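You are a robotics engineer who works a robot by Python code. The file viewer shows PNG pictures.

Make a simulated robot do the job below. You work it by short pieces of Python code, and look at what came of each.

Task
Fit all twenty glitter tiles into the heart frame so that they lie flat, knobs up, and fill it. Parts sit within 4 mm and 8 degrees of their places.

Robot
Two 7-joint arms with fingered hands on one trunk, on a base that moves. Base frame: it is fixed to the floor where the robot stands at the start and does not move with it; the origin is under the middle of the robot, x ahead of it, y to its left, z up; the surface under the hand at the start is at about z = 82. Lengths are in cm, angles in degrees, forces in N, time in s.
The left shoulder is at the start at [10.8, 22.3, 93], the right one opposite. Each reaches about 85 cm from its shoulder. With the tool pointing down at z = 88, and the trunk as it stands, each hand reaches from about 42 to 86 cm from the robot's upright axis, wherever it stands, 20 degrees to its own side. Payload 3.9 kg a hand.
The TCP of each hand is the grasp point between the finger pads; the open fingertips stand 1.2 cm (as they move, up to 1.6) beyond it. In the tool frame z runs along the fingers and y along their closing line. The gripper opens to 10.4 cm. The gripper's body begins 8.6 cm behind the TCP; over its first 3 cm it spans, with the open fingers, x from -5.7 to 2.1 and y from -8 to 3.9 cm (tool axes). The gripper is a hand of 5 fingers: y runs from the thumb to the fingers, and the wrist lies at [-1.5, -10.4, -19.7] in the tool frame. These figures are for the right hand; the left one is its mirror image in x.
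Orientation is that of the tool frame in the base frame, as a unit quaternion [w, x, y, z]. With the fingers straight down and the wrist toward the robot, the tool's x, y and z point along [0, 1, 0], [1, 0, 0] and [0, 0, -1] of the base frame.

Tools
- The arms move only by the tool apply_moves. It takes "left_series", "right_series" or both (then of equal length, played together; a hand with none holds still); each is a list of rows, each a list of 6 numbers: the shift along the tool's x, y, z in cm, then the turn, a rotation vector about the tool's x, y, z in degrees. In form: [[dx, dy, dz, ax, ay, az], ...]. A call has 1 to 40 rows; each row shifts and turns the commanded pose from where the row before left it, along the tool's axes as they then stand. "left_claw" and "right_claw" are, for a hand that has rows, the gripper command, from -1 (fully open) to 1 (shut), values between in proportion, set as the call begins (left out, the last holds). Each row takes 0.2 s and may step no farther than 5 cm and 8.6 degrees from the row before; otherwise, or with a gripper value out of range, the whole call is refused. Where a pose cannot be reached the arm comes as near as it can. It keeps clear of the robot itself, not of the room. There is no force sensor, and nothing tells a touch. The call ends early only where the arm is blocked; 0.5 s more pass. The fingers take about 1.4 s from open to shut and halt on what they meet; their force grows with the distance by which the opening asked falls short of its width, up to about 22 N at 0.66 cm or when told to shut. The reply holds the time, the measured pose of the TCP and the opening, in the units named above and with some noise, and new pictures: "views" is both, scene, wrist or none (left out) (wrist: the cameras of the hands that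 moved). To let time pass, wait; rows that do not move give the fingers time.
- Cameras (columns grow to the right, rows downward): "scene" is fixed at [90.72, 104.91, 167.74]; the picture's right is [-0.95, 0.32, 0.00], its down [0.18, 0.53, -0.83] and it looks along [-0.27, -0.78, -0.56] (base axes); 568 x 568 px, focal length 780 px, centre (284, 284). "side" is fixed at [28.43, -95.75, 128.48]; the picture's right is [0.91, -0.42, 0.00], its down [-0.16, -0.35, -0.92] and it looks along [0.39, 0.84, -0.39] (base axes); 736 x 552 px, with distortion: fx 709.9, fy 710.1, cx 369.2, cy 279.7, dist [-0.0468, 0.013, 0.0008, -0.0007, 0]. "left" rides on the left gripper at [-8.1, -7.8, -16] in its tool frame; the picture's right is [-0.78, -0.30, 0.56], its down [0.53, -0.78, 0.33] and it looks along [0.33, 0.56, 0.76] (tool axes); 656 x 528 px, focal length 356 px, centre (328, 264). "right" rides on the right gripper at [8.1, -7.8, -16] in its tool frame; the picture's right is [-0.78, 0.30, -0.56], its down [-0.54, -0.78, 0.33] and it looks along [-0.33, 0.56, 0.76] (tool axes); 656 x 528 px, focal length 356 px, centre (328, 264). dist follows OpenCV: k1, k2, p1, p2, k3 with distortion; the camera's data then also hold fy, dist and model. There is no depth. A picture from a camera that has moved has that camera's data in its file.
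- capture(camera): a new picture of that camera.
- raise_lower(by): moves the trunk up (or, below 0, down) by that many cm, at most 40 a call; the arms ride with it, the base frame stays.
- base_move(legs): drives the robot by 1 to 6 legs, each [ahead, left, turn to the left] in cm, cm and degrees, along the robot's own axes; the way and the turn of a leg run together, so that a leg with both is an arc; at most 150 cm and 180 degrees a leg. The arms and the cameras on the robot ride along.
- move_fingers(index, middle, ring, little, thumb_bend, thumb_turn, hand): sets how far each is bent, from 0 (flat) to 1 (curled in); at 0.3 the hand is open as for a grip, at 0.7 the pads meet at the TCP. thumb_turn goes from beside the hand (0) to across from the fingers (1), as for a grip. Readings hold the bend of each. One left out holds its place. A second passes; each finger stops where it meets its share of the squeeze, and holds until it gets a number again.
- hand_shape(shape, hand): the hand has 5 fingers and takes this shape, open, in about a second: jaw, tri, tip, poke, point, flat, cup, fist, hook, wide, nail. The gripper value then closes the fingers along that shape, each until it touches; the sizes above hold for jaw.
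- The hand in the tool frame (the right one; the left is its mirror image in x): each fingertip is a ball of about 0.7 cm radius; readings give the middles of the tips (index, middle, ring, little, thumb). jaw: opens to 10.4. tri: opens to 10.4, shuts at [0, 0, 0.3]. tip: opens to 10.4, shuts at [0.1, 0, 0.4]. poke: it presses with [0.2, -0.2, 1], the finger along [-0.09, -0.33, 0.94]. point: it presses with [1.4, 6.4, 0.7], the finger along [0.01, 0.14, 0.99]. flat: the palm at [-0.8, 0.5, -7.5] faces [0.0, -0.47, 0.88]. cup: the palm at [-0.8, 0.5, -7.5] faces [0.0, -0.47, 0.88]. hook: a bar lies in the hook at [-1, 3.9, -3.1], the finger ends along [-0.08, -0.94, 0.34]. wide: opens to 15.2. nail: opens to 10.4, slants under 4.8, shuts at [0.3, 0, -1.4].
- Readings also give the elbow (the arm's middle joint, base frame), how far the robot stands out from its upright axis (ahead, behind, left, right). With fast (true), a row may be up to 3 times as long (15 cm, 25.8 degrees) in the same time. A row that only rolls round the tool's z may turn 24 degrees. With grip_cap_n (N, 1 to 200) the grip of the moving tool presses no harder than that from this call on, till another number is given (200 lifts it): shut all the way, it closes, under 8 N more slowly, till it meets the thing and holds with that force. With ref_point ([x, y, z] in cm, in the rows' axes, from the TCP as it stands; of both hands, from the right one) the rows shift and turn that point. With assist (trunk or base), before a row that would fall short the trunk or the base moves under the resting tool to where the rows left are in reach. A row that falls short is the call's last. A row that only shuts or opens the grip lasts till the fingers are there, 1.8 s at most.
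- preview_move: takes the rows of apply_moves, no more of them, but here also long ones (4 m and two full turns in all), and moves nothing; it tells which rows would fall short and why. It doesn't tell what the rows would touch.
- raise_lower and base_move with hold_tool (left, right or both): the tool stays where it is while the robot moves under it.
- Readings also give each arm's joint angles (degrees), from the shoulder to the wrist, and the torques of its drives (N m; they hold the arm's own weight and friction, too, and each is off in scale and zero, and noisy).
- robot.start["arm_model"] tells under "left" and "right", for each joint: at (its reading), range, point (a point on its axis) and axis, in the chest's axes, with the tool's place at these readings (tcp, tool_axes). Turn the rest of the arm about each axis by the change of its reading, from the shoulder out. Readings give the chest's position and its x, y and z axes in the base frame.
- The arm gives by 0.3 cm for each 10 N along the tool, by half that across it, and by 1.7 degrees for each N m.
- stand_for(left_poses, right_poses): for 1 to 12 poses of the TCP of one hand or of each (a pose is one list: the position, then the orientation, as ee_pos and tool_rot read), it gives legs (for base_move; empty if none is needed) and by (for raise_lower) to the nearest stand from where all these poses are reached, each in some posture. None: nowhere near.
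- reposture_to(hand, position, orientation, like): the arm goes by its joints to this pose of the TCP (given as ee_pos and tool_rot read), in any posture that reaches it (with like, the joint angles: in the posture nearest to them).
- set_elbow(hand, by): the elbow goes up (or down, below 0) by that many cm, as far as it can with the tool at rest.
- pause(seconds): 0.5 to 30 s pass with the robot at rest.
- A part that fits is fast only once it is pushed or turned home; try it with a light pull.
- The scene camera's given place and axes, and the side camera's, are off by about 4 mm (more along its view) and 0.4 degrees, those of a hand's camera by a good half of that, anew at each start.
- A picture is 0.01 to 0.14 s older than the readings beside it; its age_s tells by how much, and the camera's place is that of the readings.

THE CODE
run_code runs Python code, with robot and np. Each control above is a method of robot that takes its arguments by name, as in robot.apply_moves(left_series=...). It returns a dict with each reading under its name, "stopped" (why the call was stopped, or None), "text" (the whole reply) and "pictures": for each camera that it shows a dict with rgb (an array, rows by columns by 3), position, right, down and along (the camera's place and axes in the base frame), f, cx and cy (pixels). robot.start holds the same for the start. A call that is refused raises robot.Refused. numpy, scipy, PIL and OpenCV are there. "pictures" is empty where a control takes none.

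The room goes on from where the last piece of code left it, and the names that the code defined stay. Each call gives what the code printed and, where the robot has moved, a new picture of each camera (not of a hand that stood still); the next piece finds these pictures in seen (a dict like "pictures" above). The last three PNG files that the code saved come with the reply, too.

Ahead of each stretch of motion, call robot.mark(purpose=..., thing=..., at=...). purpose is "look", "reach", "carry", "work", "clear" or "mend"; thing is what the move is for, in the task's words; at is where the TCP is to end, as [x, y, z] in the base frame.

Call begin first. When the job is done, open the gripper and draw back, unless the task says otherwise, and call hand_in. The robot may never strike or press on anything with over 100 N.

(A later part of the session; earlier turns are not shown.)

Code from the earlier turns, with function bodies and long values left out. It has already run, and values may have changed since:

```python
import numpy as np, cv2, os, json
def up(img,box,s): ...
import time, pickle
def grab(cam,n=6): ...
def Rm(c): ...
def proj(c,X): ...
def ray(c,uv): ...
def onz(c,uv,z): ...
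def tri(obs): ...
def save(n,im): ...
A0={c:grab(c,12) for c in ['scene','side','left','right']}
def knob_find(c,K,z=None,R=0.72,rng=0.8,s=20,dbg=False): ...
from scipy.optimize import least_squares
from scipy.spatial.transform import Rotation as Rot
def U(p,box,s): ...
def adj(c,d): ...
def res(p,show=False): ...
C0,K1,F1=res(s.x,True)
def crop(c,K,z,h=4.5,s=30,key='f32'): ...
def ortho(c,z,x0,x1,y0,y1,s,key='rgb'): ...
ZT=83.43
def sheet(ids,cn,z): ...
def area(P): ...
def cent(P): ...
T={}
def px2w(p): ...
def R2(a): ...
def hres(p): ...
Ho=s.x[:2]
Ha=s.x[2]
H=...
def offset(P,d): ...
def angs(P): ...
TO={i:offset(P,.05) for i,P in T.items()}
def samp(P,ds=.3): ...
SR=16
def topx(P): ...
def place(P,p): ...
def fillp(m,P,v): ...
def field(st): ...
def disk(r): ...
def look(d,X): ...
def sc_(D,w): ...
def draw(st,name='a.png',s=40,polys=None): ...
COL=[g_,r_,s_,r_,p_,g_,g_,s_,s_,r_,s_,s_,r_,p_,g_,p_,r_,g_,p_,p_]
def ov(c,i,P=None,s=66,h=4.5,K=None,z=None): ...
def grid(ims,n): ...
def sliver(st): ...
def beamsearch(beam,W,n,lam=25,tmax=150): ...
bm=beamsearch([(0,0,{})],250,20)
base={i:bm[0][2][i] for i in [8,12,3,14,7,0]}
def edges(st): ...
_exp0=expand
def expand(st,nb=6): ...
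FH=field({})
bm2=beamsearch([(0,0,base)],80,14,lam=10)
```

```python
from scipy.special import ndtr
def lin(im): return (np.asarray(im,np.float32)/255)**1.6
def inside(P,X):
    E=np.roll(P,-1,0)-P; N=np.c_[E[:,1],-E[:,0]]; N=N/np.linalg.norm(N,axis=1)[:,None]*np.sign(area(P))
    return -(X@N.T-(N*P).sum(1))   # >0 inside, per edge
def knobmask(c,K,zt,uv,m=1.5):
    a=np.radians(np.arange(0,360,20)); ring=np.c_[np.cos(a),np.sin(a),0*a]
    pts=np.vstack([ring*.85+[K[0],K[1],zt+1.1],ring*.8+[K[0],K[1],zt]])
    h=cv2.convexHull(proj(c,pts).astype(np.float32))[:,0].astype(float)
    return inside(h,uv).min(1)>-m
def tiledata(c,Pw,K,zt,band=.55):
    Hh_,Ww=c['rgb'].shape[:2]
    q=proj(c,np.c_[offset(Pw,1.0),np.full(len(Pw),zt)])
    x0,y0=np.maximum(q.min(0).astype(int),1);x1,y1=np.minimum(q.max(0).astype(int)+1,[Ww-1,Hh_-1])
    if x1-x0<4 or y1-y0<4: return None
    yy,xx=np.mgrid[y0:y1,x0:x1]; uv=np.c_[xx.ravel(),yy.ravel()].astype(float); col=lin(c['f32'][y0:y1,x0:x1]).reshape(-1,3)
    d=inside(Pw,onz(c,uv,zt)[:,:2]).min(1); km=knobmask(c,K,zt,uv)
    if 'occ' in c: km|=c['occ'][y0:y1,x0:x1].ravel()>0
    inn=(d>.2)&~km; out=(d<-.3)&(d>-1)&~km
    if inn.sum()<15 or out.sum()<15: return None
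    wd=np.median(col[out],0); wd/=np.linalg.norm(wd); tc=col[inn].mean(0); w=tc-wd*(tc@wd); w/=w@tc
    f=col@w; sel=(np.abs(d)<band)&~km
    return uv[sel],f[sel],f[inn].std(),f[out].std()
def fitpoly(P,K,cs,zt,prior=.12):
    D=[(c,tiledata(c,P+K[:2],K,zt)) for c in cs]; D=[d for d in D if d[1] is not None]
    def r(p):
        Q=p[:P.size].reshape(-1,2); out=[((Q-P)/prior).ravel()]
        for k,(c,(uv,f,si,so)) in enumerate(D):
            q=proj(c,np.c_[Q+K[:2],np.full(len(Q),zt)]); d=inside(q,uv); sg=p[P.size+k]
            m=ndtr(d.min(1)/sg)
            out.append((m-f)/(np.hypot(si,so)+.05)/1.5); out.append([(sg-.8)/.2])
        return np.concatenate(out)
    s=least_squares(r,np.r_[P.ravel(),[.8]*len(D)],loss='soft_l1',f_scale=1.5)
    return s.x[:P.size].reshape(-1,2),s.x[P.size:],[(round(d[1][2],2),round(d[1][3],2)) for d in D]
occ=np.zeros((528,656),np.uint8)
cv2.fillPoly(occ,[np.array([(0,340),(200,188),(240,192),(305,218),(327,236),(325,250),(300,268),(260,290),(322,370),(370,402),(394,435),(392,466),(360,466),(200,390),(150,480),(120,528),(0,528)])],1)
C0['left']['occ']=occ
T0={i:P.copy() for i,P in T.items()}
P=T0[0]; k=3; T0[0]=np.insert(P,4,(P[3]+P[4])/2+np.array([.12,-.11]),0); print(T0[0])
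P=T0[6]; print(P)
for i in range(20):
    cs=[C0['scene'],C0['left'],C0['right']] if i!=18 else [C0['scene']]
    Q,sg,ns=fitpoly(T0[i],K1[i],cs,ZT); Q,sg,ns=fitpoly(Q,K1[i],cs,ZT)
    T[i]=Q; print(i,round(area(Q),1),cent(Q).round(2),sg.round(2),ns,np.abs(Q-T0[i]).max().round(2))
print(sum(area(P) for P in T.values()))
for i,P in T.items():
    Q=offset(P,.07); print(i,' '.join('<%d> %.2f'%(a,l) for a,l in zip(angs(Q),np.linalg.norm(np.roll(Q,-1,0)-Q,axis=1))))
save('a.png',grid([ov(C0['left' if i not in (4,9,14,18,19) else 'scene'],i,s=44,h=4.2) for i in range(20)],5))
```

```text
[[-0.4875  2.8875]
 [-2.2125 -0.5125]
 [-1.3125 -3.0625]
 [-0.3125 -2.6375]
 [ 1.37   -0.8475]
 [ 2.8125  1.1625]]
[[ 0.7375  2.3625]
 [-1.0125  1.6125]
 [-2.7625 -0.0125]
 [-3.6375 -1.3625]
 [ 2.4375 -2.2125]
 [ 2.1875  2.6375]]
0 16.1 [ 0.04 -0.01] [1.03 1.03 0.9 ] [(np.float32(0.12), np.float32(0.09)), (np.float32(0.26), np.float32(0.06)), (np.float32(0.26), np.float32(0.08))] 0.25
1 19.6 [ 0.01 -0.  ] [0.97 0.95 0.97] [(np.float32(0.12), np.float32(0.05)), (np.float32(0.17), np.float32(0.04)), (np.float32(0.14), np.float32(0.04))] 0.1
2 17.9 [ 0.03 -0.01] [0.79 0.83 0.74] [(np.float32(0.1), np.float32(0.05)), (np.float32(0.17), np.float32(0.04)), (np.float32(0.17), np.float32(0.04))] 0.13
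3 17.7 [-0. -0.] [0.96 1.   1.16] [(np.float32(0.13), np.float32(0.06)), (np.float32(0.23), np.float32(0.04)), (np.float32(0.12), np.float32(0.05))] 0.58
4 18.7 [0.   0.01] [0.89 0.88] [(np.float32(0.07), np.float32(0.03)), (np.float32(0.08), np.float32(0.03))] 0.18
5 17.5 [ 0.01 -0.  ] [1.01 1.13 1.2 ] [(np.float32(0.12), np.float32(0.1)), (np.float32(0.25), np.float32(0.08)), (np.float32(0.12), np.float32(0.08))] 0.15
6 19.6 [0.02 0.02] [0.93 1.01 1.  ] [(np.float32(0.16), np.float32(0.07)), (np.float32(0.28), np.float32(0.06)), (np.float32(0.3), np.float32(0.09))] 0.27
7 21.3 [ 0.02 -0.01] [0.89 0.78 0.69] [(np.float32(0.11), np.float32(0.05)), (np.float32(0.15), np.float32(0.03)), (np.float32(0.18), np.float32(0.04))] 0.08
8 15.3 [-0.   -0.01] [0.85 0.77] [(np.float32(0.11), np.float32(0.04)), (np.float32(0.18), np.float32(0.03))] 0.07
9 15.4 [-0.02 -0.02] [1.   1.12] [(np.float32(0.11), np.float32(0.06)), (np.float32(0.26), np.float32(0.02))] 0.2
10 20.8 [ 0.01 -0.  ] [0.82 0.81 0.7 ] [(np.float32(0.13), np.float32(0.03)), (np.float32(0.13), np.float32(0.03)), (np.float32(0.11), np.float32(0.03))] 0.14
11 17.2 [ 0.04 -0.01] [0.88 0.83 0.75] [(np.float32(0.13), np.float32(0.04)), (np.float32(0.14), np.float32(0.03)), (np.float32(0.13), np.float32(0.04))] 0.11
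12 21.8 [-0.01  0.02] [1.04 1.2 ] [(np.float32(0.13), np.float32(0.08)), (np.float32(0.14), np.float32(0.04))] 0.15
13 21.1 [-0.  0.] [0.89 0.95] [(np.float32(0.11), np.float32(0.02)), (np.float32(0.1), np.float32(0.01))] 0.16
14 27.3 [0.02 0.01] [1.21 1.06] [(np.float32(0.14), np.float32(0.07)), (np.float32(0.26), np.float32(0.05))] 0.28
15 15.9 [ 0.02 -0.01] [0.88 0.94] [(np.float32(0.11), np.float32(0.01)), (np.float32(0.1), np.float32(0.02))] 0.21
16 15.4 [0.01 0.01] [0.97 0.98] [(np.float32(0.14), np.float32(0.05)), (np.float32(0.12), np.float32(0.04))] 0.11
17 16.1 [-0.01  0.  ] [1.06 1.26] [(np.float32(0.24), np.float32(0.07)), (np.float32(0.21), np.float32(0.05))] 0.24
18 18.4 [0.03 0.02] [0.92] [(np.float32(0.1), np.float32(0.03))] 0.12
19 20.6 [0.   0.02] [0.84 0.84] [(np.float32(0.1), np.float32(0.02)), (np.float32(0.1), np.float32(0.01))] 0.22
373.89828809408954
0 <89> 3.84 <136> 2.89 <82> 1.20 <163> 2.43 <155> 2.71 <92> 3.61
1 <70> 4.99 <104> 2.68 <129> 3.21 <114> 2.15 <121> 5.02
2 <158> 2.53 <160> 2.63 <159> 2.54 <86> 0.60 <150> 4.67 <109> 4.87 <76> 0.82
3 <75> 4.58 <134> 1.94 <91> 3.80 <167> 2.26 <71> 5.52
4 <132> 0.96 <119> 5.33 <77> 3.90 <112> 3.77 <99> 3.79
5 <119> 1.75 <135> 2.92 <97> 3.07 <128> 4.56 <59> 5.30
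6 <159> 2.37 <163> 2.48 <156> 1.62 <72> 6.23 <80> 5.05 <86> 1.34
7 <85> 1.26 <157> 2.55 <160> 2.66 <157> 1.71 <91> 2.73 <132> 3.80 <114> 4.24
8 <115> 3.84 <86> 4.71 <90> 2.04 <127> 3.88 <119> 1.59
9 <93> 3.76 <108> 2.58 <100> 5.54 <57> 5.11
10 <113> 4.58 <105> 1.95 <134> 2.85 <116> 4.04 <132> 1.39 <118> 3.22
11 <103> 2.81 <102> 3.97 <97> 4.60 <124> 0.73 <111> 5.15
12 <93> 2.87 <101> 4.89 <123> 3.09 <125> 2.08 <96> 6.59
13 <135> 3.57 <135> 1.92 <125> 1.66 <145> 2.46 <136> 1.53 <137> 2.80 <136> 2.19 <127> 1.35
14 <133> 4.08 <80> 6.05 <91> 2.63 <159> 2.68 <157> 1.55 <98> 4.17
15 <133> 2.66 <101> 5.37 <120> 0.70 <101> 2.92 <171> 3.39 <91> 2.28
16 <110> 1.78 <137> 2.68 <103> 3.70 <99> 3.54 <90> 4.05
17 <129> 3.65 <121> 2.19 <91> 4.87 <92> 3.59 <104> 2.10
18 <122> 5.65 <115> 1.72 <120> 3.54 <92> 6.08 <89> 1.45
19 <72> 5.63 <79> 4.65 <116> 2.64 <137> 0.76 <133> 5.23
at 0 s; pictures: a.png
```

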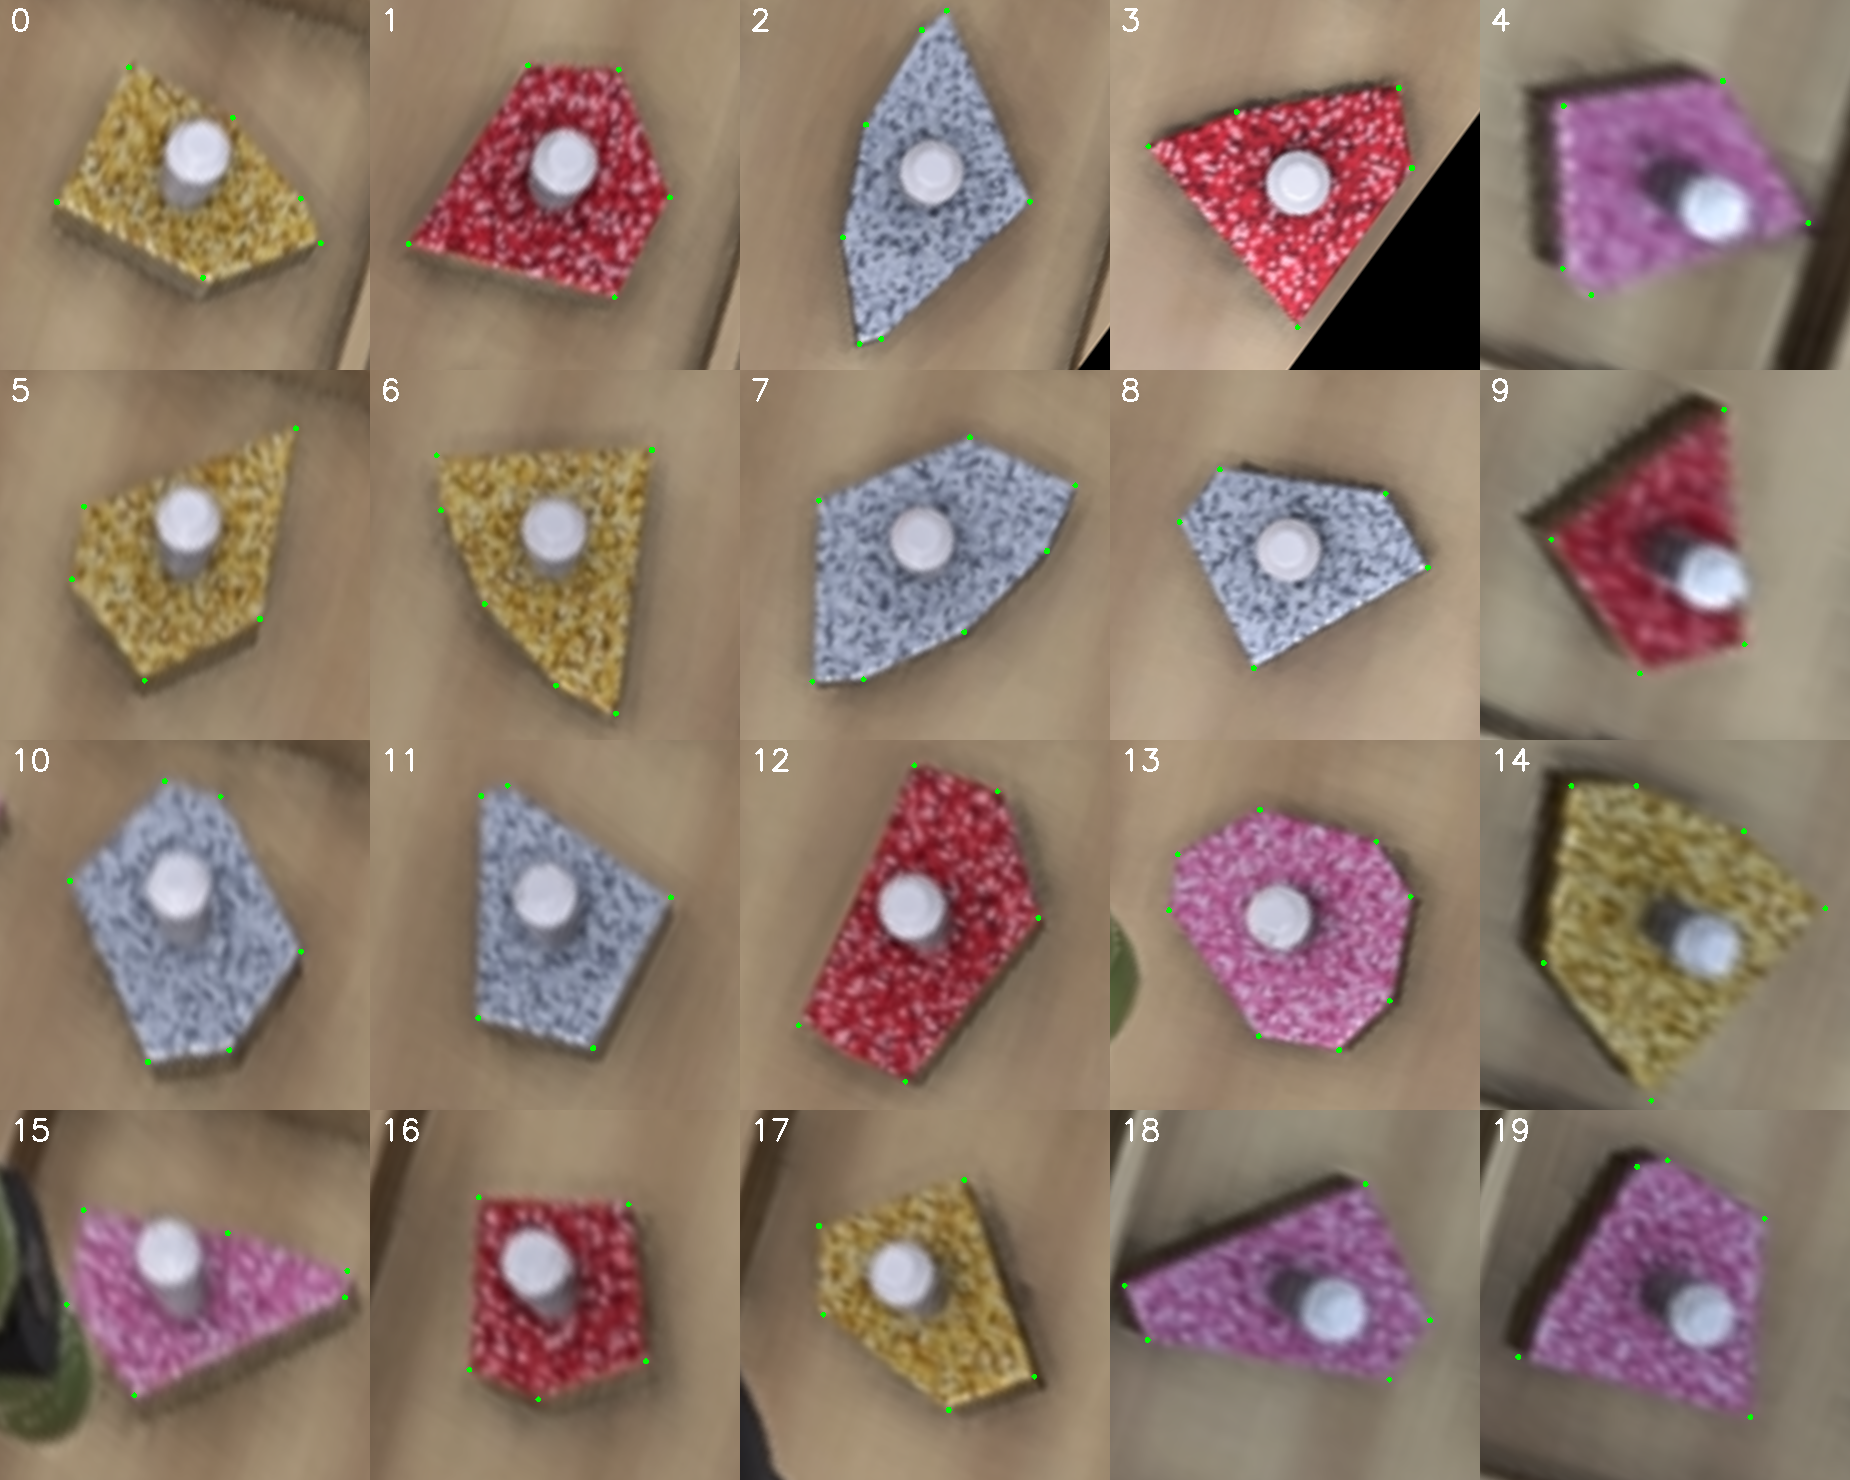

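```python
TO={i:offset(P,.03) for i,P in T.items()}; SM={i:samp(P) for i,P in TO.items()}
def edgeset(st):
    A=[np.roll(H,-1,0)];B=[H];own=[-np.ones(len(H),int)]
    for i,p in st.items():
        P=place(TO[i],p);A.append(P);B.append(np.roll(P,-1,0));own.append(np.full(len(P),i))
    return np.vstack(A),np.vstack(B),np.concatenate(own)
def contacts(st,tol=.3):
    A,B,own=edgeset(st); L=np.linalg.norm(B-A,axis=1);Uv=(B-A)/L[:,None];N=np.c_[Uv[:,1],-Uv[:,0]]
    ta=Uv@A.T-(Uv*A).sum(1)[:,None];tb=Uv@B.T-(Uv*A).sum(1)[:,None]
    na=N@A.T-(N*A).sum(1)[:,None];nb=N@B.T-(N*A).sum(1)[:,None]
    hi=np.minimum(ta,L[:,None]);lo=np.maximum(tb,0)
    ok=(Uv@Uv.T<-.93)&(hi-lo>.5)&(own[:,None]<own[None])
    out=[]
    for e,f in zip(*np.nonzero(ok)):
        g=[nb[e,f]+(na[e,f]-nb[e,f])*(t-tb[e,f])/(ta[e,f]-tb[e,f]) for t in (lo[e,f],hi[e,f])]
        if min(abs(g[0]),abs(g[1]))<tol or g[0]*g[1]<0:
            out.append((own[e],own[f],A[e]+Uv[e]*lo[e,f],A[e]+Uv[e]*hi[e,f],N[e],g,abs(ta[e,f]-L[e]),abs(tb[e,f])))
    return out
def relax(st,n=2):
    st=dict(st); ids=list(st); ix={i:k for k,i in enumerate(ids)}
    for it in range(n):
        cs=contacts(st); J=np.zeros((2*len(cs),3*len(ids)));r=np.zeros(2*len(cs))
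        for k,(a,b,X0,X1,N,g,_,_) in enumerate(cs):
            w=min(1,np.linalg.norm(X1-X0)/2.5)
            for j,X in enumerate((X0,X1)):
                r[2*k+j]=g[j]*w
                for o,sg in ((a,-1),(b,1)):
                    if o>=0:
                        v=X-st[o][:2]; J[2*k+j,3*ix[o]:3*ix[o]+3]=sg*w*np.array([N[0],N[1],N[1]*v[0]-N[0]*v[1]])
        dp=-np.linalg.solve(J.T@J+.03*np.eye(J.shape[1]),J.T@r)
        for i in ids: st[i]=st[i]+dp[3*ix[i]:3*ix[i]+3]*[1,1,57.3]
    return st
def score(st):
    cs=contacts(st); s=0;mx=0
    for a,b,X0,X1,N,g,e1,e0 in cs:
        L=np.linalg.norm(X1-X0); w=min(1,L/2.5)
        s+=.5*L-(g[0]**2+g[1]**2)*w*w/(2*.06**2); mx=max(mx,abs(g[0])*w,abs(g[1])*w)
        if a>=0:
            s+=1.2*(np.exp(-(e0/.25)**2)+np.exp(-(e1/.25)**2))
            if COL[a]==COL[b]: s-=1
    return s,mx
def bs2(beam,W,n,tmax=170):
    t0=time.time()
    for k in range(n):
        nx=[];keys=set()
        for _,st in beam:
            for s,i,p in _exp0(st,10):
                s2={**st,i:p}
                key=frozenset((i,int(round(p[0]/1.5)),int(round(p[1]/1.5)),int(round(p[2]%360/40))) for i,p in s2.items())
                if key in keys: continue
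                keys.add(key); s2=relax(s2); s,mx=score(s2)
                if mx<.25: nx.append((s,s2))
        if not nx: break
        nx.sort(key=lambda x:-x[0]); nx=[(s-20*sliver(st),st) for s,st in nx[:2*W]]; nx.sort(key=lambda x:-x[0]); beam=nx[:W]
        print(len(beam[0][1]),len(beam),[round(float(b[0]),1) for b in beam[:4]],list(beam[0][1]),round(time.time()-t0))
        if time.time()-t0>tmax: break
    return beam
b3=bs2([(0,{})],120,20)
draw(b3[0][1])
```

```text
1 9 [3.7, 3.6, 3.4, 2.6] [18] 0
2 67 [10.9, 9.3, 8.8, 8.2] [18, 9] 1
3 120 [17.3, 15.4, 13.9, 13.6] [18, 9, 8] 3
4 120 [21.9, 21.0, 20.9, 20.7] [18, 9, 8, 0] 7
5 120 [26.6, 26.3, 26.3, 25.7] [18, 9, 8, 16, 19] 11
6 120 [32.1, 31.4, 30.9, 30.7] [18, 9, 8, 16, 6, 3] 15
7 120 [38.0, 36.7, 35.6, 35.3] [18, 9, 8, 16, 6, 3, 14] 20
8 120 [46.0, 44.7, 40.2, 40.0] [18, 9, 8, 16, 6, 3, 14, 7] 24
9 120 [48.8, 46.3, 46.3, 45.6] [18, 9, 8, 17, 15, 3, 14, 7, 6] 28
10 120 [54.0, 52.8, 50.9, 49.6] [18, 9, 8, 16, 6, 3, 14, 7, 0, 4] 32
11 120 [61.7, 60.4, 59.2, 57.9] [18, 9, 8, 16, 6, 3, 14, 7, 0, 4, 11] 36
12 120 [70.0, 68.8, 67.2, 66.0] [18, 9, 8, 16, 6, 3, 14, 7, 0, 4, 11, 1] 41
13 120 [70.9, 70.6, 70.0, 69.8] [18, 9, 8, 17, 15, 3, 14, 7, 0, 4, 11, 1, 16] 45
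14 120 [78.9, 76.1, 71.3, 71.2] [18, 9, 8, 17, 15, 3, 14, 7, 0, 4, 11, 19, 2, 5] 50
15 120 [87.2, 82.0, 80.3, 79.0] [18, 9, 8, 17, 15, 3, 14, 7, 0, 4, 11, 19, 2, 5, 12] 54
16 60 [94.6, 88.9, 79.6, 79.2] [18, 9, 8, 17, 15, 3, 14, 7, 0, 4, 11, 19, 2, 5, 12, 6] 56
17 11 [101.7, 95.8, 93.2, 76.6] [18, 9, 8, 17, 15, 3, 14, 7, 0, 4, 11, 1, 19, 6, 12, 2, 5] 57
18 4 [114.5, 100.2, 90.6, 78.6] [18, 9, 8, 17, 15, 3, 14, 7, 0, 4, 11, 1, 19, 6, 12, 2, 5, 10] 57
19 1 [129.1] [18, 9, 8, 17, 15, 3, 14, 7, 0, 4, 11, 1, 19, 6, 12, 2, 5, 10, 16] 58
20 1 [153.3] [18, 9, 8, 17, 15, 3, 14, 7, 0, 4, 11, 1, 19, 6, 12, 2, 5, 10, 16, 13] 58
at 0 s; pictures: a.png
```

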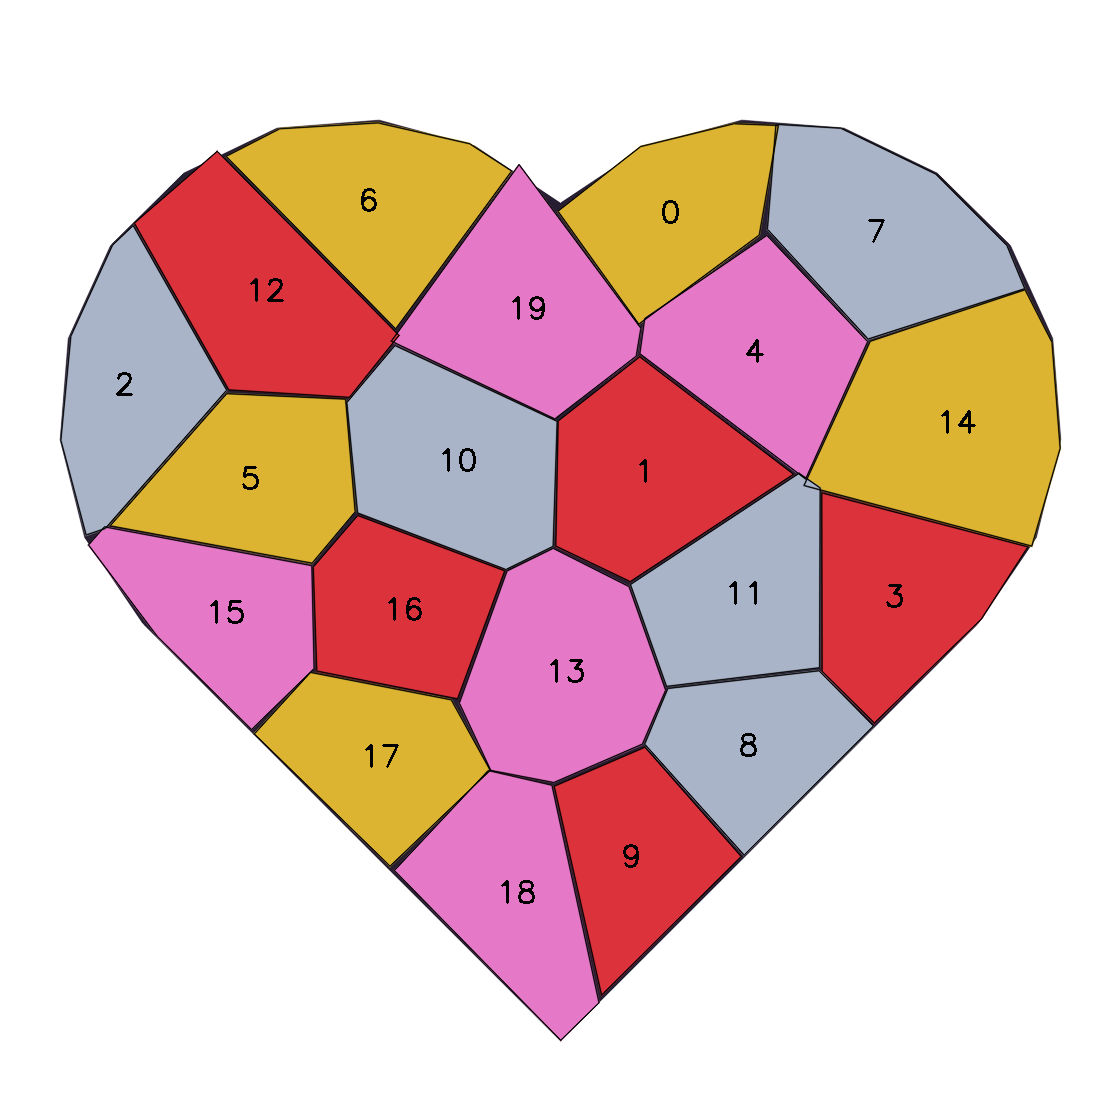

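```python
SOL=b3[0][1]
def wrap(a): return (np.asarray(a)+180)%360-180
GO={i:np.r_[R2(Ha)@p[:2]+Ho,wrap(p[2]+Ha)] for i,p in SOL.items()}
for i in range(20): print(i,K1[i,:2].round(1),GO[i].round(1))
print('edge',onz(C0['scene'],[(484,566),(440,420),(408,310)],82.3).round(1),onz(C0['side'],[(10,520),(100,330)],82.3).round(1))
print('wall',onz(C0['scene'],[(22,566),(130,190)],82.3).round(1))
save('a.png',up(A0['scene']['f32'],(330,60,568,568),3))
save('b.png',up(A0['side']['f32'],(0,0,400,552),2))
pickle.dump((T,SOL,H,Ho,Ha,K1,F1),open('state0.pkl','wb'))
```

```text
0 [77.7  1.4] [ 68.2 -31.7  70.7]
1 [69.4  3.9] [ 61.7 -31.8 164. ]
2 [61.   6.5] [ 62.3 -18.7  13. ]
3 [52.7  9.1] [  59.4  -38.4 -137.2]
4 [44.3 11.6] [ 65.  -34.2 -48.5]
5 [80.2  9.3] [ 60.4 -22.1 156.2]
6 [71.8 11.9] [  67.6  -24.2 -120.8]
7 [63.5 14.5] [ 68.4 -36.9 116.8]
8 [55.1 17. ] [ 55.2 -35.2  21.9]
9 [46.8 19.6] [  52.1  -32.7 -165.2]
10 [82.6 17.3] [  61.4  -26.9 -131.4]
11 [74.3 19.9] [ 58.9 -34.4 -48.9]
12 [65.9 22.4] [  65.   -21.6 -104.4]
13 [57.6 25. ] [ 56.5 -30.2 -48.3]
14 [49.2 27.6] [ 63.8 -39.2 -55.8]
15 [85.1 25.3] [ 56.9 -21.6 151.4]
16 [76.7 27.8] [  57.5  -26.  -100.6]
17 [68.4 30.4] [  53.8  -25.9 -146.9]
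18 [60. 33.] [ 50.8 -29.7 118.5]
19 [51.7 35.5] [  65.4  -28.2 -104.4]
edge [[46.6 54.1 82.3]
 [39.1 28.9 82.3]
 [30.7  1.1 82.3]] [[ 19.1 -35.3  82.3]
 [ 31.    2.2  82.3]]
wall [[102.   34.8  82.3]
 [ 71.1 -64.5  82.3]]
at 0 s; pictures: a.png, b.png
```

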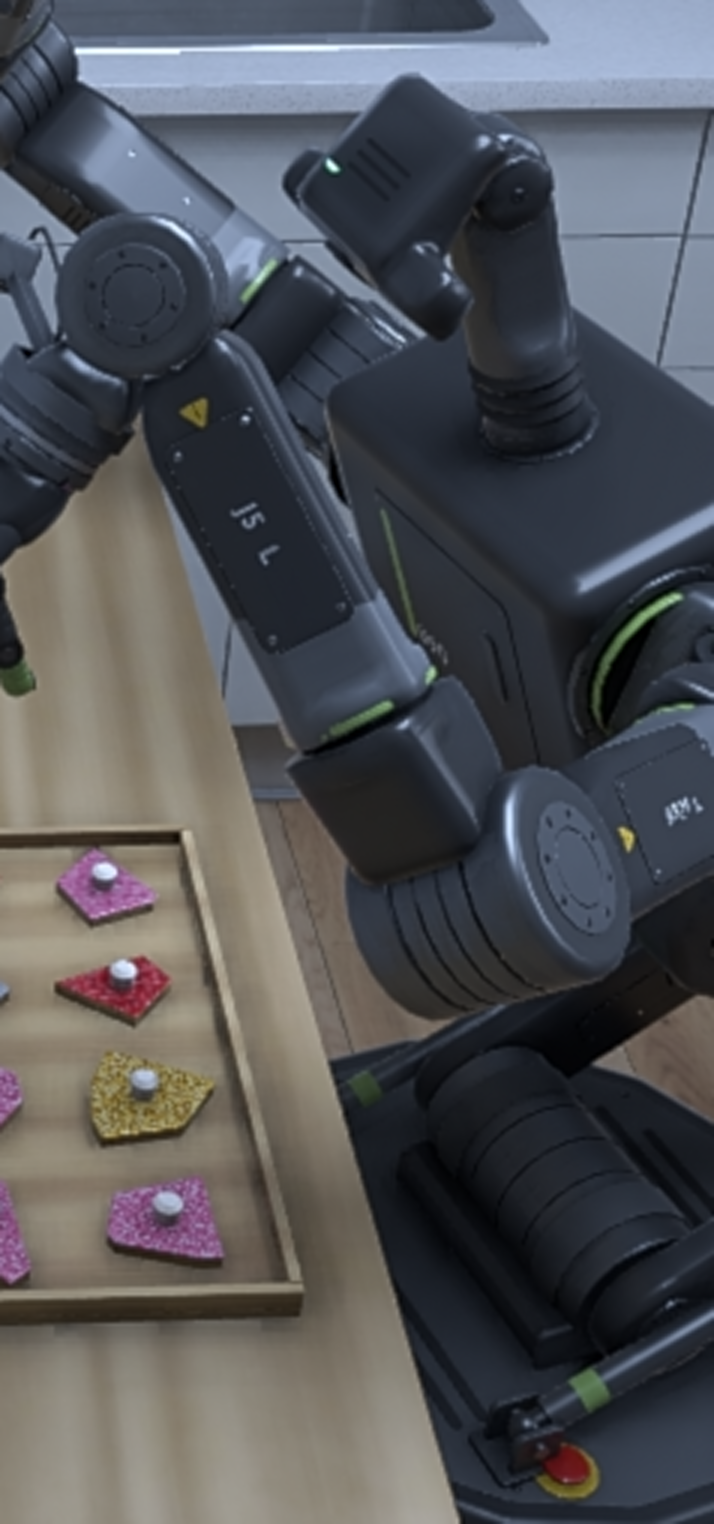

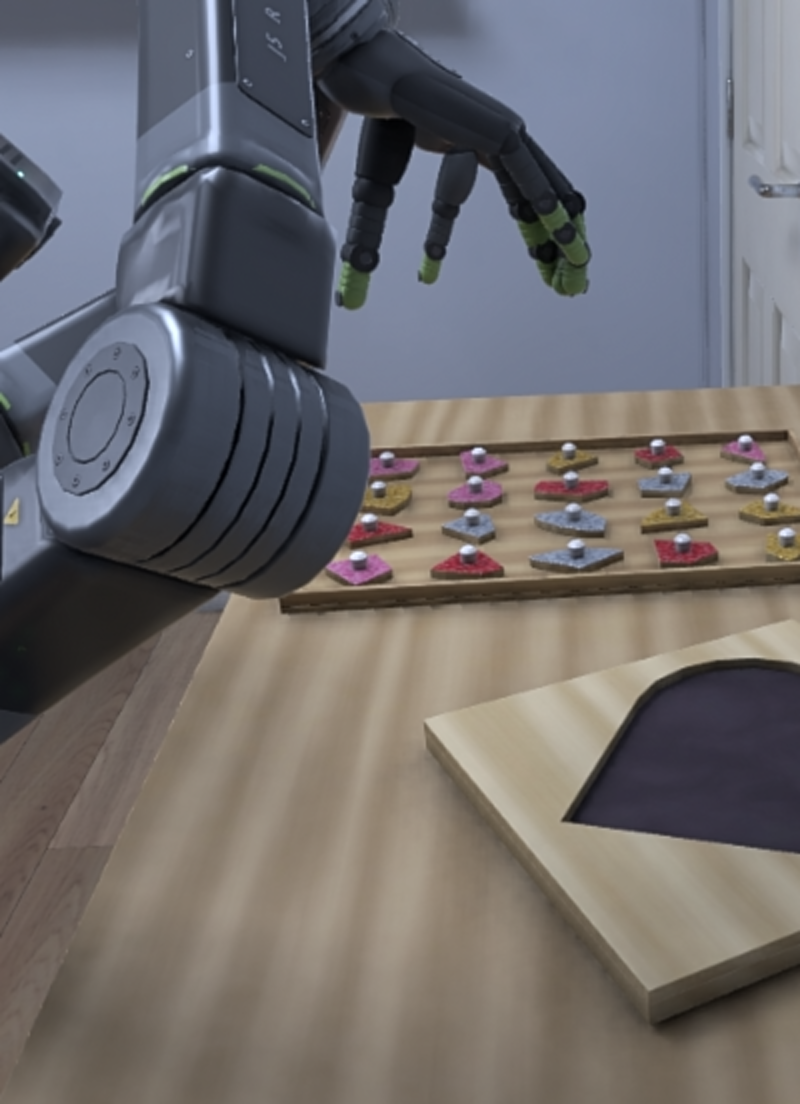

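```python
AM=robot.start['arm_model']
def rotm(a,t):
    a=np.asarray(a,float);a=a/np.linalg.norm(a);Kx=np.array([[0,-a[2],a[1]],[a[2],0,-a[0]],[-a[1],a[0],0]])
    return np.eye(3)+np.sin(t)*Kx+(1-np.cos(t))*Kx@Kx
AMn={h:dict(at=np.array(m['at']),rg=np.array(m['range']),pt=np.array(m['point']),ax=np.array(m['axis'])/np.linalg.norm(m['axis'],axis=1)[:,None],tcp=np.array(m['tcp']),R=Rot.from_matrix(np.array(m['tool_axes']).T).as_matrix()) for h,m in AM.items()}
def fk(h,q):
    m=AMn[h];R=np.eye(3);t=np.zeros(3);pts=[];axs=[]
    for k in range(7):
        pts.append(R@m['pt'][k]+t);axs.append(R@m['ax'][k])
        Rk=rotm(m['ax'][k],np.radians(q[k]-m['at'][k])); t=t+R@(m['pt'][k]-Rk@m['pt'][k]);R=R@Rk
    return R@m['tcp']+t,R@m['R'],np.array(pts),np.array(axs)
def Rdown(yaw):
    a=np.radians(yaw);y=np.array([np.cos(a),np.sin(a),0]);z=np.array([0,0,-1.]);return np.c_[np.cross(y,z),y,z]
def ik(h,p,R,q0,mar=3,n=40):
    m=AMn[h];lo=m['rg'][:,0]+mar;hi=m['rg'][:,1]-mar;q=np.clip(np.array(q0,float),lo,hi)
    for it in range(n):
        P,Rc,pts,axs=fk(h,q);e=np.r_[p-P,20*cv2.Rodrigues(R@Rc.T)[0].ravel()]
        if np.abs(e).max()<.03: return q,0,pts
        J=np.vstack([np.cross(axs,P-pts).T,20*axs.T])
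        for _ in range(3):
            dq=np.degrees(J.T@np.linalg.solve(J@J.T+.5*np.eye(6),e))
            bad=((q<=lo+1e-6)&(dq<0))|((q>=hi-1e-6)&(dq>0))
            if not bad.any():break
            J[:,bad]=0
        dq*=min(1,20/np.abs(dq).max()); q=np.clip(q+dq,lo,hi)
    return q,np.abs(e).max(),pts
for h in AMn:
    P,R,pts,axs=fk(h,np.zeros(7)); print(h,P.round(1),pts.round(1).tolist(),axs.round(2).tolist())
def chest(x,y,hd,cx,cz,pitch):
    Rz=rotm([0,0,1],np.radians(hd)); return np.array([x,y,0])+Rz@[cx,0,cz],Rz@rotm([0,1,0],np.radians(pitch))
def yawrange(h,ch,p,y0,q0=None):
    c,Rc=ch;pl=Rc.T@(np.array(p)-c)
    q,e,_=ik(h,pl,Rc.T@Rdown(y0),AMn[h]['at'] if q0 is None else q0,n=80)
    if e>0: return None
    out=[]
    for sg in(-1,1):
        qq=q;y=y0
        while abs(y-y0)<200:
            q2,e,pts=ik(h,pl,Rc.T@Rdown(y+sg*10),qq,n=25)
            if e>0:break
            qq=q2;y+=sg*10
        out.append(int(y-y0))
    return out
t0=time.time()
for cz,pitch in[(94.3,20.4),(105,15),(115,8),(125,0)]:
    ch=chest(0,0,0,7.24,cz,pitch); print(cz)
    for az in [30,0,-30,-50]:
        print(az,[(d,yawrange('left',ch,[10.8+d*np.cos(np.radians(az)),22.3+d*np.sin(np.radians(az)),86],az)) for d in [30,40,50,55,60,65,70]])
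print(time.time()-t0)
```

```text
left [  0.4  20.8 -85.1] [[3.7, 15.4, -0.0], [3.7, 22.3, -0.0], [3.7, 22.3, -9.8], [5.8, 22.3, -32.8], [3.8, 22.3, -42.5], [3.9, 22.3, -63.0], [3.9, 22.3, -68.5]] [[0.0, -1.0, 0.0], [1.0, 0.0, 0.0], [-0.0, -0.0, 1.0], [-0.0, -1.0, -0.0], [-0.0, -0.0, 1.0], [-0.0, -1.0, -0.0], [-0.0, -0.0, 1.0]]
right [  0.4 -20.8 -85.1] [[3.7, -15.4, -0.0], [3.7, -22.3, -0.0], [3.7, -22.3, -9.9], [5.8, -22.3, -32.8], [3.8, -22.3, -42.5], [3.9, -22.3, -63.0], [3.9, -22.3, -68.5]] [[0.0, -1.0, 0.0], [-1.0, 0.0, -0.0], [0.0, 0.0, -1.0], [-0.0, -1.0, -0.0], [0.0, 0.0, -1.0], [-0.0, -1.0, -0.0], [0.0, 0.0, -1.0]]
94.3
30 [(30, None), (40, [-160, 50]), (50, [-130, 100]), (55, [-110, 100]), (60, [-80, 100]), (65, [-50, 70]), (70, [-20, 40])]
0 [(30, None), (40, [-200, 130]), (50, [-140, 120]), (55, [-110, 110]), (60, [-80, 100]), (65, [-50, 70]), (70, [-20, 40])]
-30 [(30, None), (40, [-200, 150]), (50, [-140, 130]), (55, [-110, 110]), (60, [-80, 80]), (65, [-50, 60]), (70, [-20, 30])]
-50 [(30, None), (40, [-200, 130]), (50, [-120, 80]), (55, [-100, 60]), (60, [-70, 40]), (65, [-40, 10]), (70, None)]
105
30 [(30, None), (40, [-200, 100]), (50, [-170, 130]), (55, [-120, 130]), (60, [-90, 110]), (65, [-60, 80]), (70, [-30, 50])]
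0 [(30, None), (40, [-200, 110]), (50, [-180, 140]), (55, [-120, 130]), (60, [-90, 110]), (65, [-60, 80]), (70, [-30, 50])]
-30 [(30, None), (40, [-200, 140]), (50, [-180, 140]), (55, [-120, 120]), (60, [-90, 90]), (65, [-60, 70]), (70, [-30, 40])]
-50 [(30, None), (40, [-200, 110]), (50, [-130, 80]), (55, [-100, 60]), (60, [-70, 40]), (65, [-40, 10]), (70, None)]
115
30 [(30, None), (40, [-200, 90]), (50, [-190, 130]), (55, [-120, 140]), (60, [-90, 100]), (65, [-60, 80]), (70, [-30, 50])]
0 [(30, None), (40, [-200, 90]), (50, [-190, 140]), (55, [-120, 140]), (60, [-90, 100]), (65, [-60, 80]), (70, [-30, 50])]
-30 [(30, None), (40, [-200, 90]), (50, [-190, 130]), (55, [-120, 120]), (60, [-90, 90]), (65, [-60, 60]), (70, [-30, 40])]
-50 [(30, None), (40, [-200, 90]), (50, [-130, 80]), (55, [-100, 60]), (60, [-70, 40]), (65, [-40, 10]), (70, None)]
125
30 [(30, [-200, 80]), (40, [-200, 100]), (50, [-150, 140]), (55, [-100, 120]), (60, [-70, 90]), (65, [-50, 60]), (70, [-10, 20])]
0 [(30, [-200, 80]), (40, [-200, 100]), (50, [-150, 140]), (55, [-100, 120]), (60, [-70, 90]), (65, [-50, 60]), (70, [-10, 20])]
-30 [(30, [-200, 100]), (40, [-200, 100]), (50, [-150, 140]), (55, [-100, 100]), (60, [-70, 80]), (65, [-50, 50]), (70, [-10, 20])]
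-50 [(30, [-200, 110]), (40, [-200, 100]), (50, [-120, 80]), (55, [-90, 60]), (60, [-60, 40]), (65, [-20, 0]), (70, None)]
3.8845925331115723
at 0 s; pictures: none, as the robot has not moved
```

```python
def mirror(c):
    q=dict(c); M=np.array([1,-1,1.])
    return M
def symtri(uvL,uvR):
    c=C0['scene'];M=np.array([1,-1,1.]);A=np.zeros((3,3));b=np.zeros(3)
    for o,d in((c['position'],ray(c,uvL)),(c['position']*M,ray(c,uvR)*M)):
        Pm=np.eye(3)-np.outer(d,d);A+=Pm;b+=Pm@o
    return np.linalg.solve(A,b).round(1)
f=lambda p:U(p,(330,60),3)
print('rail rings',symtri(f((590,1388)),f((362,1085))))
print('chest top front',symtri(f((578,590)),f((335,385))))
print('torso joint',symtri(f((545,1330)),f((415,1150))))
for z in(10,20,30): print(z,onz(C0['scene'],[f((470,1500)),f((600,1520)),f((710,1500)),f((335,1060)),f((600,1070)),f((710,1130))],z).round(0).tolist())
print('chest front edge',[onz(C0['scene'],f((545,745)),z).round(1) for z in(75,80,85,90)])
TA=-17.1
def uv2w(u,v): return R2(TA)@[u,v]
def w2uv(p): return np.asarray(p)[...,:2]@R2(TA)
print(w2uv(K1).round(0).tolist()); print([w2uv(GO[i]).round(0).tolist() for i in range(20)])
r=robot.preview_move(left_series=[[-40,0,18,0,0,0]]); print(r['text'])
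def quat(R): q=Rot.from_matrix(R).as_quat(); return [q[3],q[0],q[1],q[2]]
ps=[[*K1[15,:2],86,*quat(Rdown(-70))],[*GO[15][:2],86,*quat(Rdown(81))],[*K1[7,:2],86,*quat(Rdown(-90))],[*GO[7][:2],86,*quat(Rdown(27))],[*K1[4,:2],86,*quat(Rdown(0))],[*K1[9,:2],86,*quat(Rdown(70))]]
print(robot.stand_for(left_poses=[[float(x) for x in p] for p in ps]))
```

```text
rail rings [ 5.1 16.5 29.8]
chest top front [17.6 13.5 98.5]
torso joint [ 4.   9.7 28.3]
10 [[8.0, 10.0, 10.0], [-1.0, 15.0, 10.0], [-10.0, 16.0, 10.0], [-6.0, -38.0, 10.0], [-30.0, -28.0, 10.0], [-35.0, -18.0, 10.0]]
20 [[13.0, 16.0, 20.0], [5.0, 21.0, 20.0], [-4.0, 22.0, 20.0], [-0.0, -29.0, 20.0], [-22.0, -20.0, 20.0], [-27.0, -10.0, 20.0]]
30 [[18.0, 22.0, 30.0], [11.0, 26.0, 30.0], [3.0, 27.0, 30.0], [6.0, -20.0, 30.0], [-14.0, -11.0, 30.0], [-19.0, -2.0, 30.0]]
chest front edge [array([ 5.6, -1.5, 75. ]), array([10.2,  4.3, 80. ]), array([14.8, 10. , 85. ]), array([19.4, 15.7, 90. ])]
[[74.0, 24.0], [65.0, 24.0], [56.0, 24.0], [48.0, 24.0], [39.0, 24.0], [74.0, 32.0], [65.0, 32.0], [56.0, 32.0], [48.0, 32.0], [39.0, 33.0], [74.0, 41.0], [65.0, 41.0], [56.0, 41.0], [48.0, 41.0], [39.0, 41.0], [74.0, 49.0], [65.0, 49.0], [56.0, 49.0], [48.0, 49.0], [39.0, 49.0]]
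[[75.0, -10.0], [68.0, -12.0], [65.0, 0.0], [68.0, -19.0], [72.0, -14.0], [64.0, -3.0], [72.0, -3.0], [76.0, -15.0], [63.0, -17.0], [59.0, -16.0], [67.0, -8.0], [66.0, -16.0], [69.0, -2.0], [63.0, -12.0], [73.0, -19.0], [61.0, -4.0], [63.0, -8.0], [59.0, -9.0], [57.0, -13.0], [71.0, -8.0]]
every row is in reach
left fingertips at the last pose, as now bent (base frame): [[65.5, -20.8, 86.6], [65.6, -19.1, 86.5], [65.7, -17.4, 86.9], [65.4, -15.9, 88.8], [53.8, -20.2, 86.7]]
{'stopped': None, 'text': 'legs: None\nby: None', 'legs': None, 'by': None, 'pictures': {}}
at 0 s; pictures: scene, side
```

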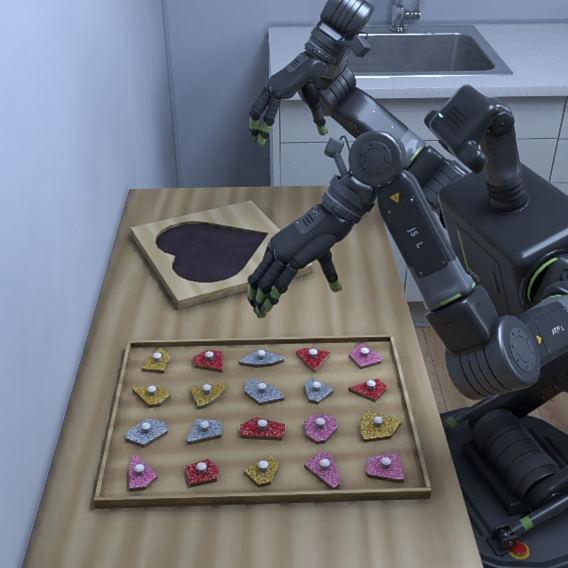

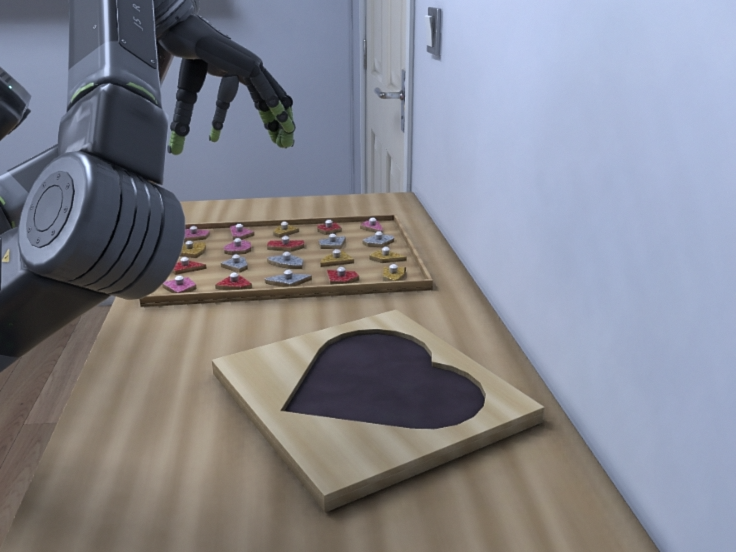

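```python
from scipy.interpolate import RegularGridInterpolator as RGI
Ds=[25,32,40,46,52,57,61,65,69,73];Azs=[-45,-30,-15,10,40,70,100]
def table(cz,pitch):
    ch=chest(0,0,0,0,cz,pitch);sx=3.7*np.cos(np.radians(pitch));out=np.zeros((len(Ds),len(Azs),2))
    for a,az in enumerate(Azs):
        for b,d in enumerate(Ds):
            r=None
            for q0 in(None,[60,40,-20,100,0,-60,0],[40,80,-40,90,60,-60,40]):
                for dy in (0,-50,50):
                    r=yawrange('left',ch,[sx+d*np.cos(np.radians(az)),22.3+d*np.sin(np.radians(az)),86],az+dy,q0)
                    if r is not None: r=np.array(r)+dy;break
                if r is not None:break
            out[b,a]=r if r is not None else (60,-60)
    return out
TB={}
for k in[(100,12),(114,0)]:
    TB[k]=table(*k); print(k)
    for b,d in enumerate(Ds): print(d,TB[k][b].astype(int).tolist())
def margins(k,su,sv,th):
    f=RGI((Ds,Azs),TB[k],bounds_error=False,fill_value=None);out=[]
    for i in range(20):
        w=[]
        for p in(K1[i],GO[i]):
            d=w2uv(p)-[su,sv];az=np.degrees(np.arctan2(d[1],d[0]));r=f([[np.hypot(*d),az+th]])[0]+az
            if np.hypot(*d)<24: r=np.array([60,-60.])
            r=np.clip(r,-135,135)
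            if w2uv(p)[0]>70: r=np.clip(r,-115,85)
            w.append(r)
        out.append(max((min(w[0][1],w[1][1]-D)-max(w[0][0],w[1][0]-D)) for D in(GO[i][2],GO[i][2]-360,GO[i][2]+360)))
    return np.array(out)
for k in TB:
    for su in(18,23,28):
        best=max((((m:=margins(k,su,sv,th))>15).sum()+np.clip(m,-50,40).mean()/100,sv,th,m.round().astype(int).tolist()) for sv in range(0,30,3) for th in(0,15,30,45))
        print(k,su,best)
```

```text
code18:26: RuntimeWarning: divide by zero encountered in scalar divide
  dq*=min(1,20/np.abs(dq).max()); q=np.clip(q+dq,lo,hi)
(100, 12)
25 [[60, -60], [60, -60], [60, -60], [60, -60], [60, -60], [60, -60], [60, -60]]
32 [[-240, -30], [-240, -30], [-240, -30], [-240, -30], [-160, -30], [-240, -30], [-130, -30]]
40 [[-200, 130], [-200, 150], [-200, 130], [-200, 110], [-170, 130], [-200, 150], [-120, 200]]
46 [[-170, 120], [-190, 150], [-190, 140], [-190, 130], [-160, 90], [-200, 150], [-120, 190]]
52 [[-130, 90], [-140, 130], [-140, 140], [-140, 130], [-140, 110], [-140, 150], [-140, 150]]
57 [[-100, 70], [-110, 100], [-110, 120], [-110, 120], [-110, 110], [-110, 120], [-110, 120]]
61 [[-70, 50], [-80, 80], [-80, 100], [-80, 100], [-80, 100], [-80, 100], [-80, 100]]
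65 [[-50, 30], [-60, 60], [-60, 80], [-60, 80], [-60, 80], [-60, 80], [-60, 80]]
69 [[-20, 0], [-40, 40], [-40, 50], [-40, 50], [-40, 50], [-40, 50], [-40, 50]]
73 [[60, -60], [0, 0], [0, 20], [0, 20], [0, 20], [0, 20], [0, 20]]
(114, 0)
25 [[60, -60], [60, -60], [60, -60], [60, -60], [60, -60], [60, -60], [60, -60]]
32 [[-240, -30], [-240, -30], [-250, -30], [-250, -30], [-250, -30], [-250, -30], [-150, -30]]
40 [[-200, 90], [-200, 90], [-200, 90], [-200, 90], [-200, 90], [-200, 90], [-250, 140]]
46 [[-180, 110], [-200, 110], [-200, 110], [-200, 110], [-200, 110], [-200, 110], [-30, 150]]
52 [[-130, 90], [-160, 140], [-160, 150], [-160, 150], [-160, 140], [-160, 140], [-160, 160]]
57 [[-100, 70], [-100, 100], [-100, 120], [-100, 120], [-100, 120], [-100, 120], [-110, -20]]
61 [[-70, 50], [-80, 80], [-80, 100], [-80, 100], [-80, 100], [-80, 100], [-80, 100]]
65 [[-50, 30], [-60, 60], [-60, 80], [-60, 80], [-60, 80], [-50, 80], [-60, 80]]
69 [[-10, 0], [-40, 40], [-40, 50], [-40, 50], [-40, 50], [-40, 50], [-40, 50]]
73 [[60, -60], [60, -60], [0, 10], [0, 10], [0, 10], [0, 10], [0, 10]]
(100, 12) 18 (np.float64(19.36292092436614), 3, 45, [83, 74, 216, 113, 54, 16, 129, 84, 176, 105, 89, 180, 166, 216, 178, -10, 128, 123, 41, 146])
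(100, 12) 23 (np.float64(19.365875689870354), 0, 15, [103, 80, 239, 67, 63, 16, 129, 103, 222, 105, 89, 188, 166, 222, 194, 7, 142, 123, 28, 146])
(100, 12) 28 (np.float64(18.313905196767614), 0, 15, [127, 79, 183, 22, -57, 16, 129, 103, 199, 72, 89, 208, 166, 180, 194, 11, 147, 95, 28, 146])
(114, 0) 18 (np.float64(19.35457013096019), 3, 45, [80, 95, 235, 80, 66, 16, 129, 70, 220, 84, 89, 177, 166, 170, 191, -19, 125, 115, 32, 146])
(114, 0) 23 (np.float64(19.363663912321), 0, 15, [97, 74, 220, 50, 69, 16, 129, 103, 192, 75, 89, 183, 166, 214, 194, 3, 135, 123, 28, 146])
(114, 0) 28 (np.float64(17.312477997802272), 0, 0, [129, 74, 168, 15, -46, 16, 129, 103, 165, 47, 89, 196, 166, 160, 194, 11, 134, 94, 28, 146])
at 0 s; pictures: none, as the robot has not moved
```

```python
LOG=[]
def show(r,keys=('t','stopped','left_ee_pos','left_tool_rot','left_grip_width','left_joint angles','left_elbow','chest position','robot x, y, heading')):
    print({k:(np.round(r[k],3).tolist() if isinstance(r.get(k),(list,np.ndarray)) else r.get(k)) for k in keys})
robot.mark(purpose='reach',thing='glitter tiles in the tray',at=[59.7,19.8,104.8])
r=robot.raise_lower(by=19,hold_tool='left'); print(r['text']); LAST=r
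```

```text
t: 3.4
left_ee_pos: [59.82, 19.87, 104.76]
left_tool_rot: [-0.001, 0.707, 0.707, -0.001]
left_grip_width: 10.38
left_shape: jaw
left_bend: [0.3, 0.3, 0.3, 0.3, 0.3, 0.97]
left_fingertips: [[-0.6, 5.79, 0.29], [1.14, 5.85, 0.44], [2.86, 6.06, 0.08], [4.33, 5.7, -1.89], [-0.01, -5.9, 0.25]]
left_joint angles: [85.4, 37.2, -59.4, 89.7, 55.7, -89.4, 43.1]
left_joint torques: [17.09, 1.75, 7.45, 1.57, -0.45, 0.47, -0.03]
left_elbow: [29.61, 40.63, 111.96]
right_ee_pos: [47.17, -17.57, 130.74]
right_tool_rot: [0.001, 0.708, 0.706, 0.001]
right_grip_width: 10.37
right_shape: jaw
right_bend: [0.3, 0.3, 0.3, 0.3, 0.3, 0.97]
right_fingertips: [[0.65, 5.84, 0.3], [-1.12, 5.95, 0.35], [-2.75, 5.92, -0.03], [-4.32, 5.63, -1.93], [0.0, -5.98, 0.24]]
right_joint angles: [119.9, 31.5, -57.6, 84.5, 77.1, -115.3, 47.5]
right_joint torques: [10.5, -3.23, 3.87, -0.79, -0.26, 0.37, 0.03]
right_elbow: [28.07, -38.1, 128.15]
trunk travel left (down, up): [-26.5, 12.6]
robot x, y, heading: [-0.09, -0.02, -0.2]
stands out: [67.4, 38.7, 48.7, 46.0]
chest position: [-0.99, 0.07, 114.75]
chest axes: [[0.9981, 0.0, -0.0623], [0.0, 1.0, -0.0001], [0.0623, 0.0001, 0.9981]]
at 3 s; pictures: scene, right, side
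```

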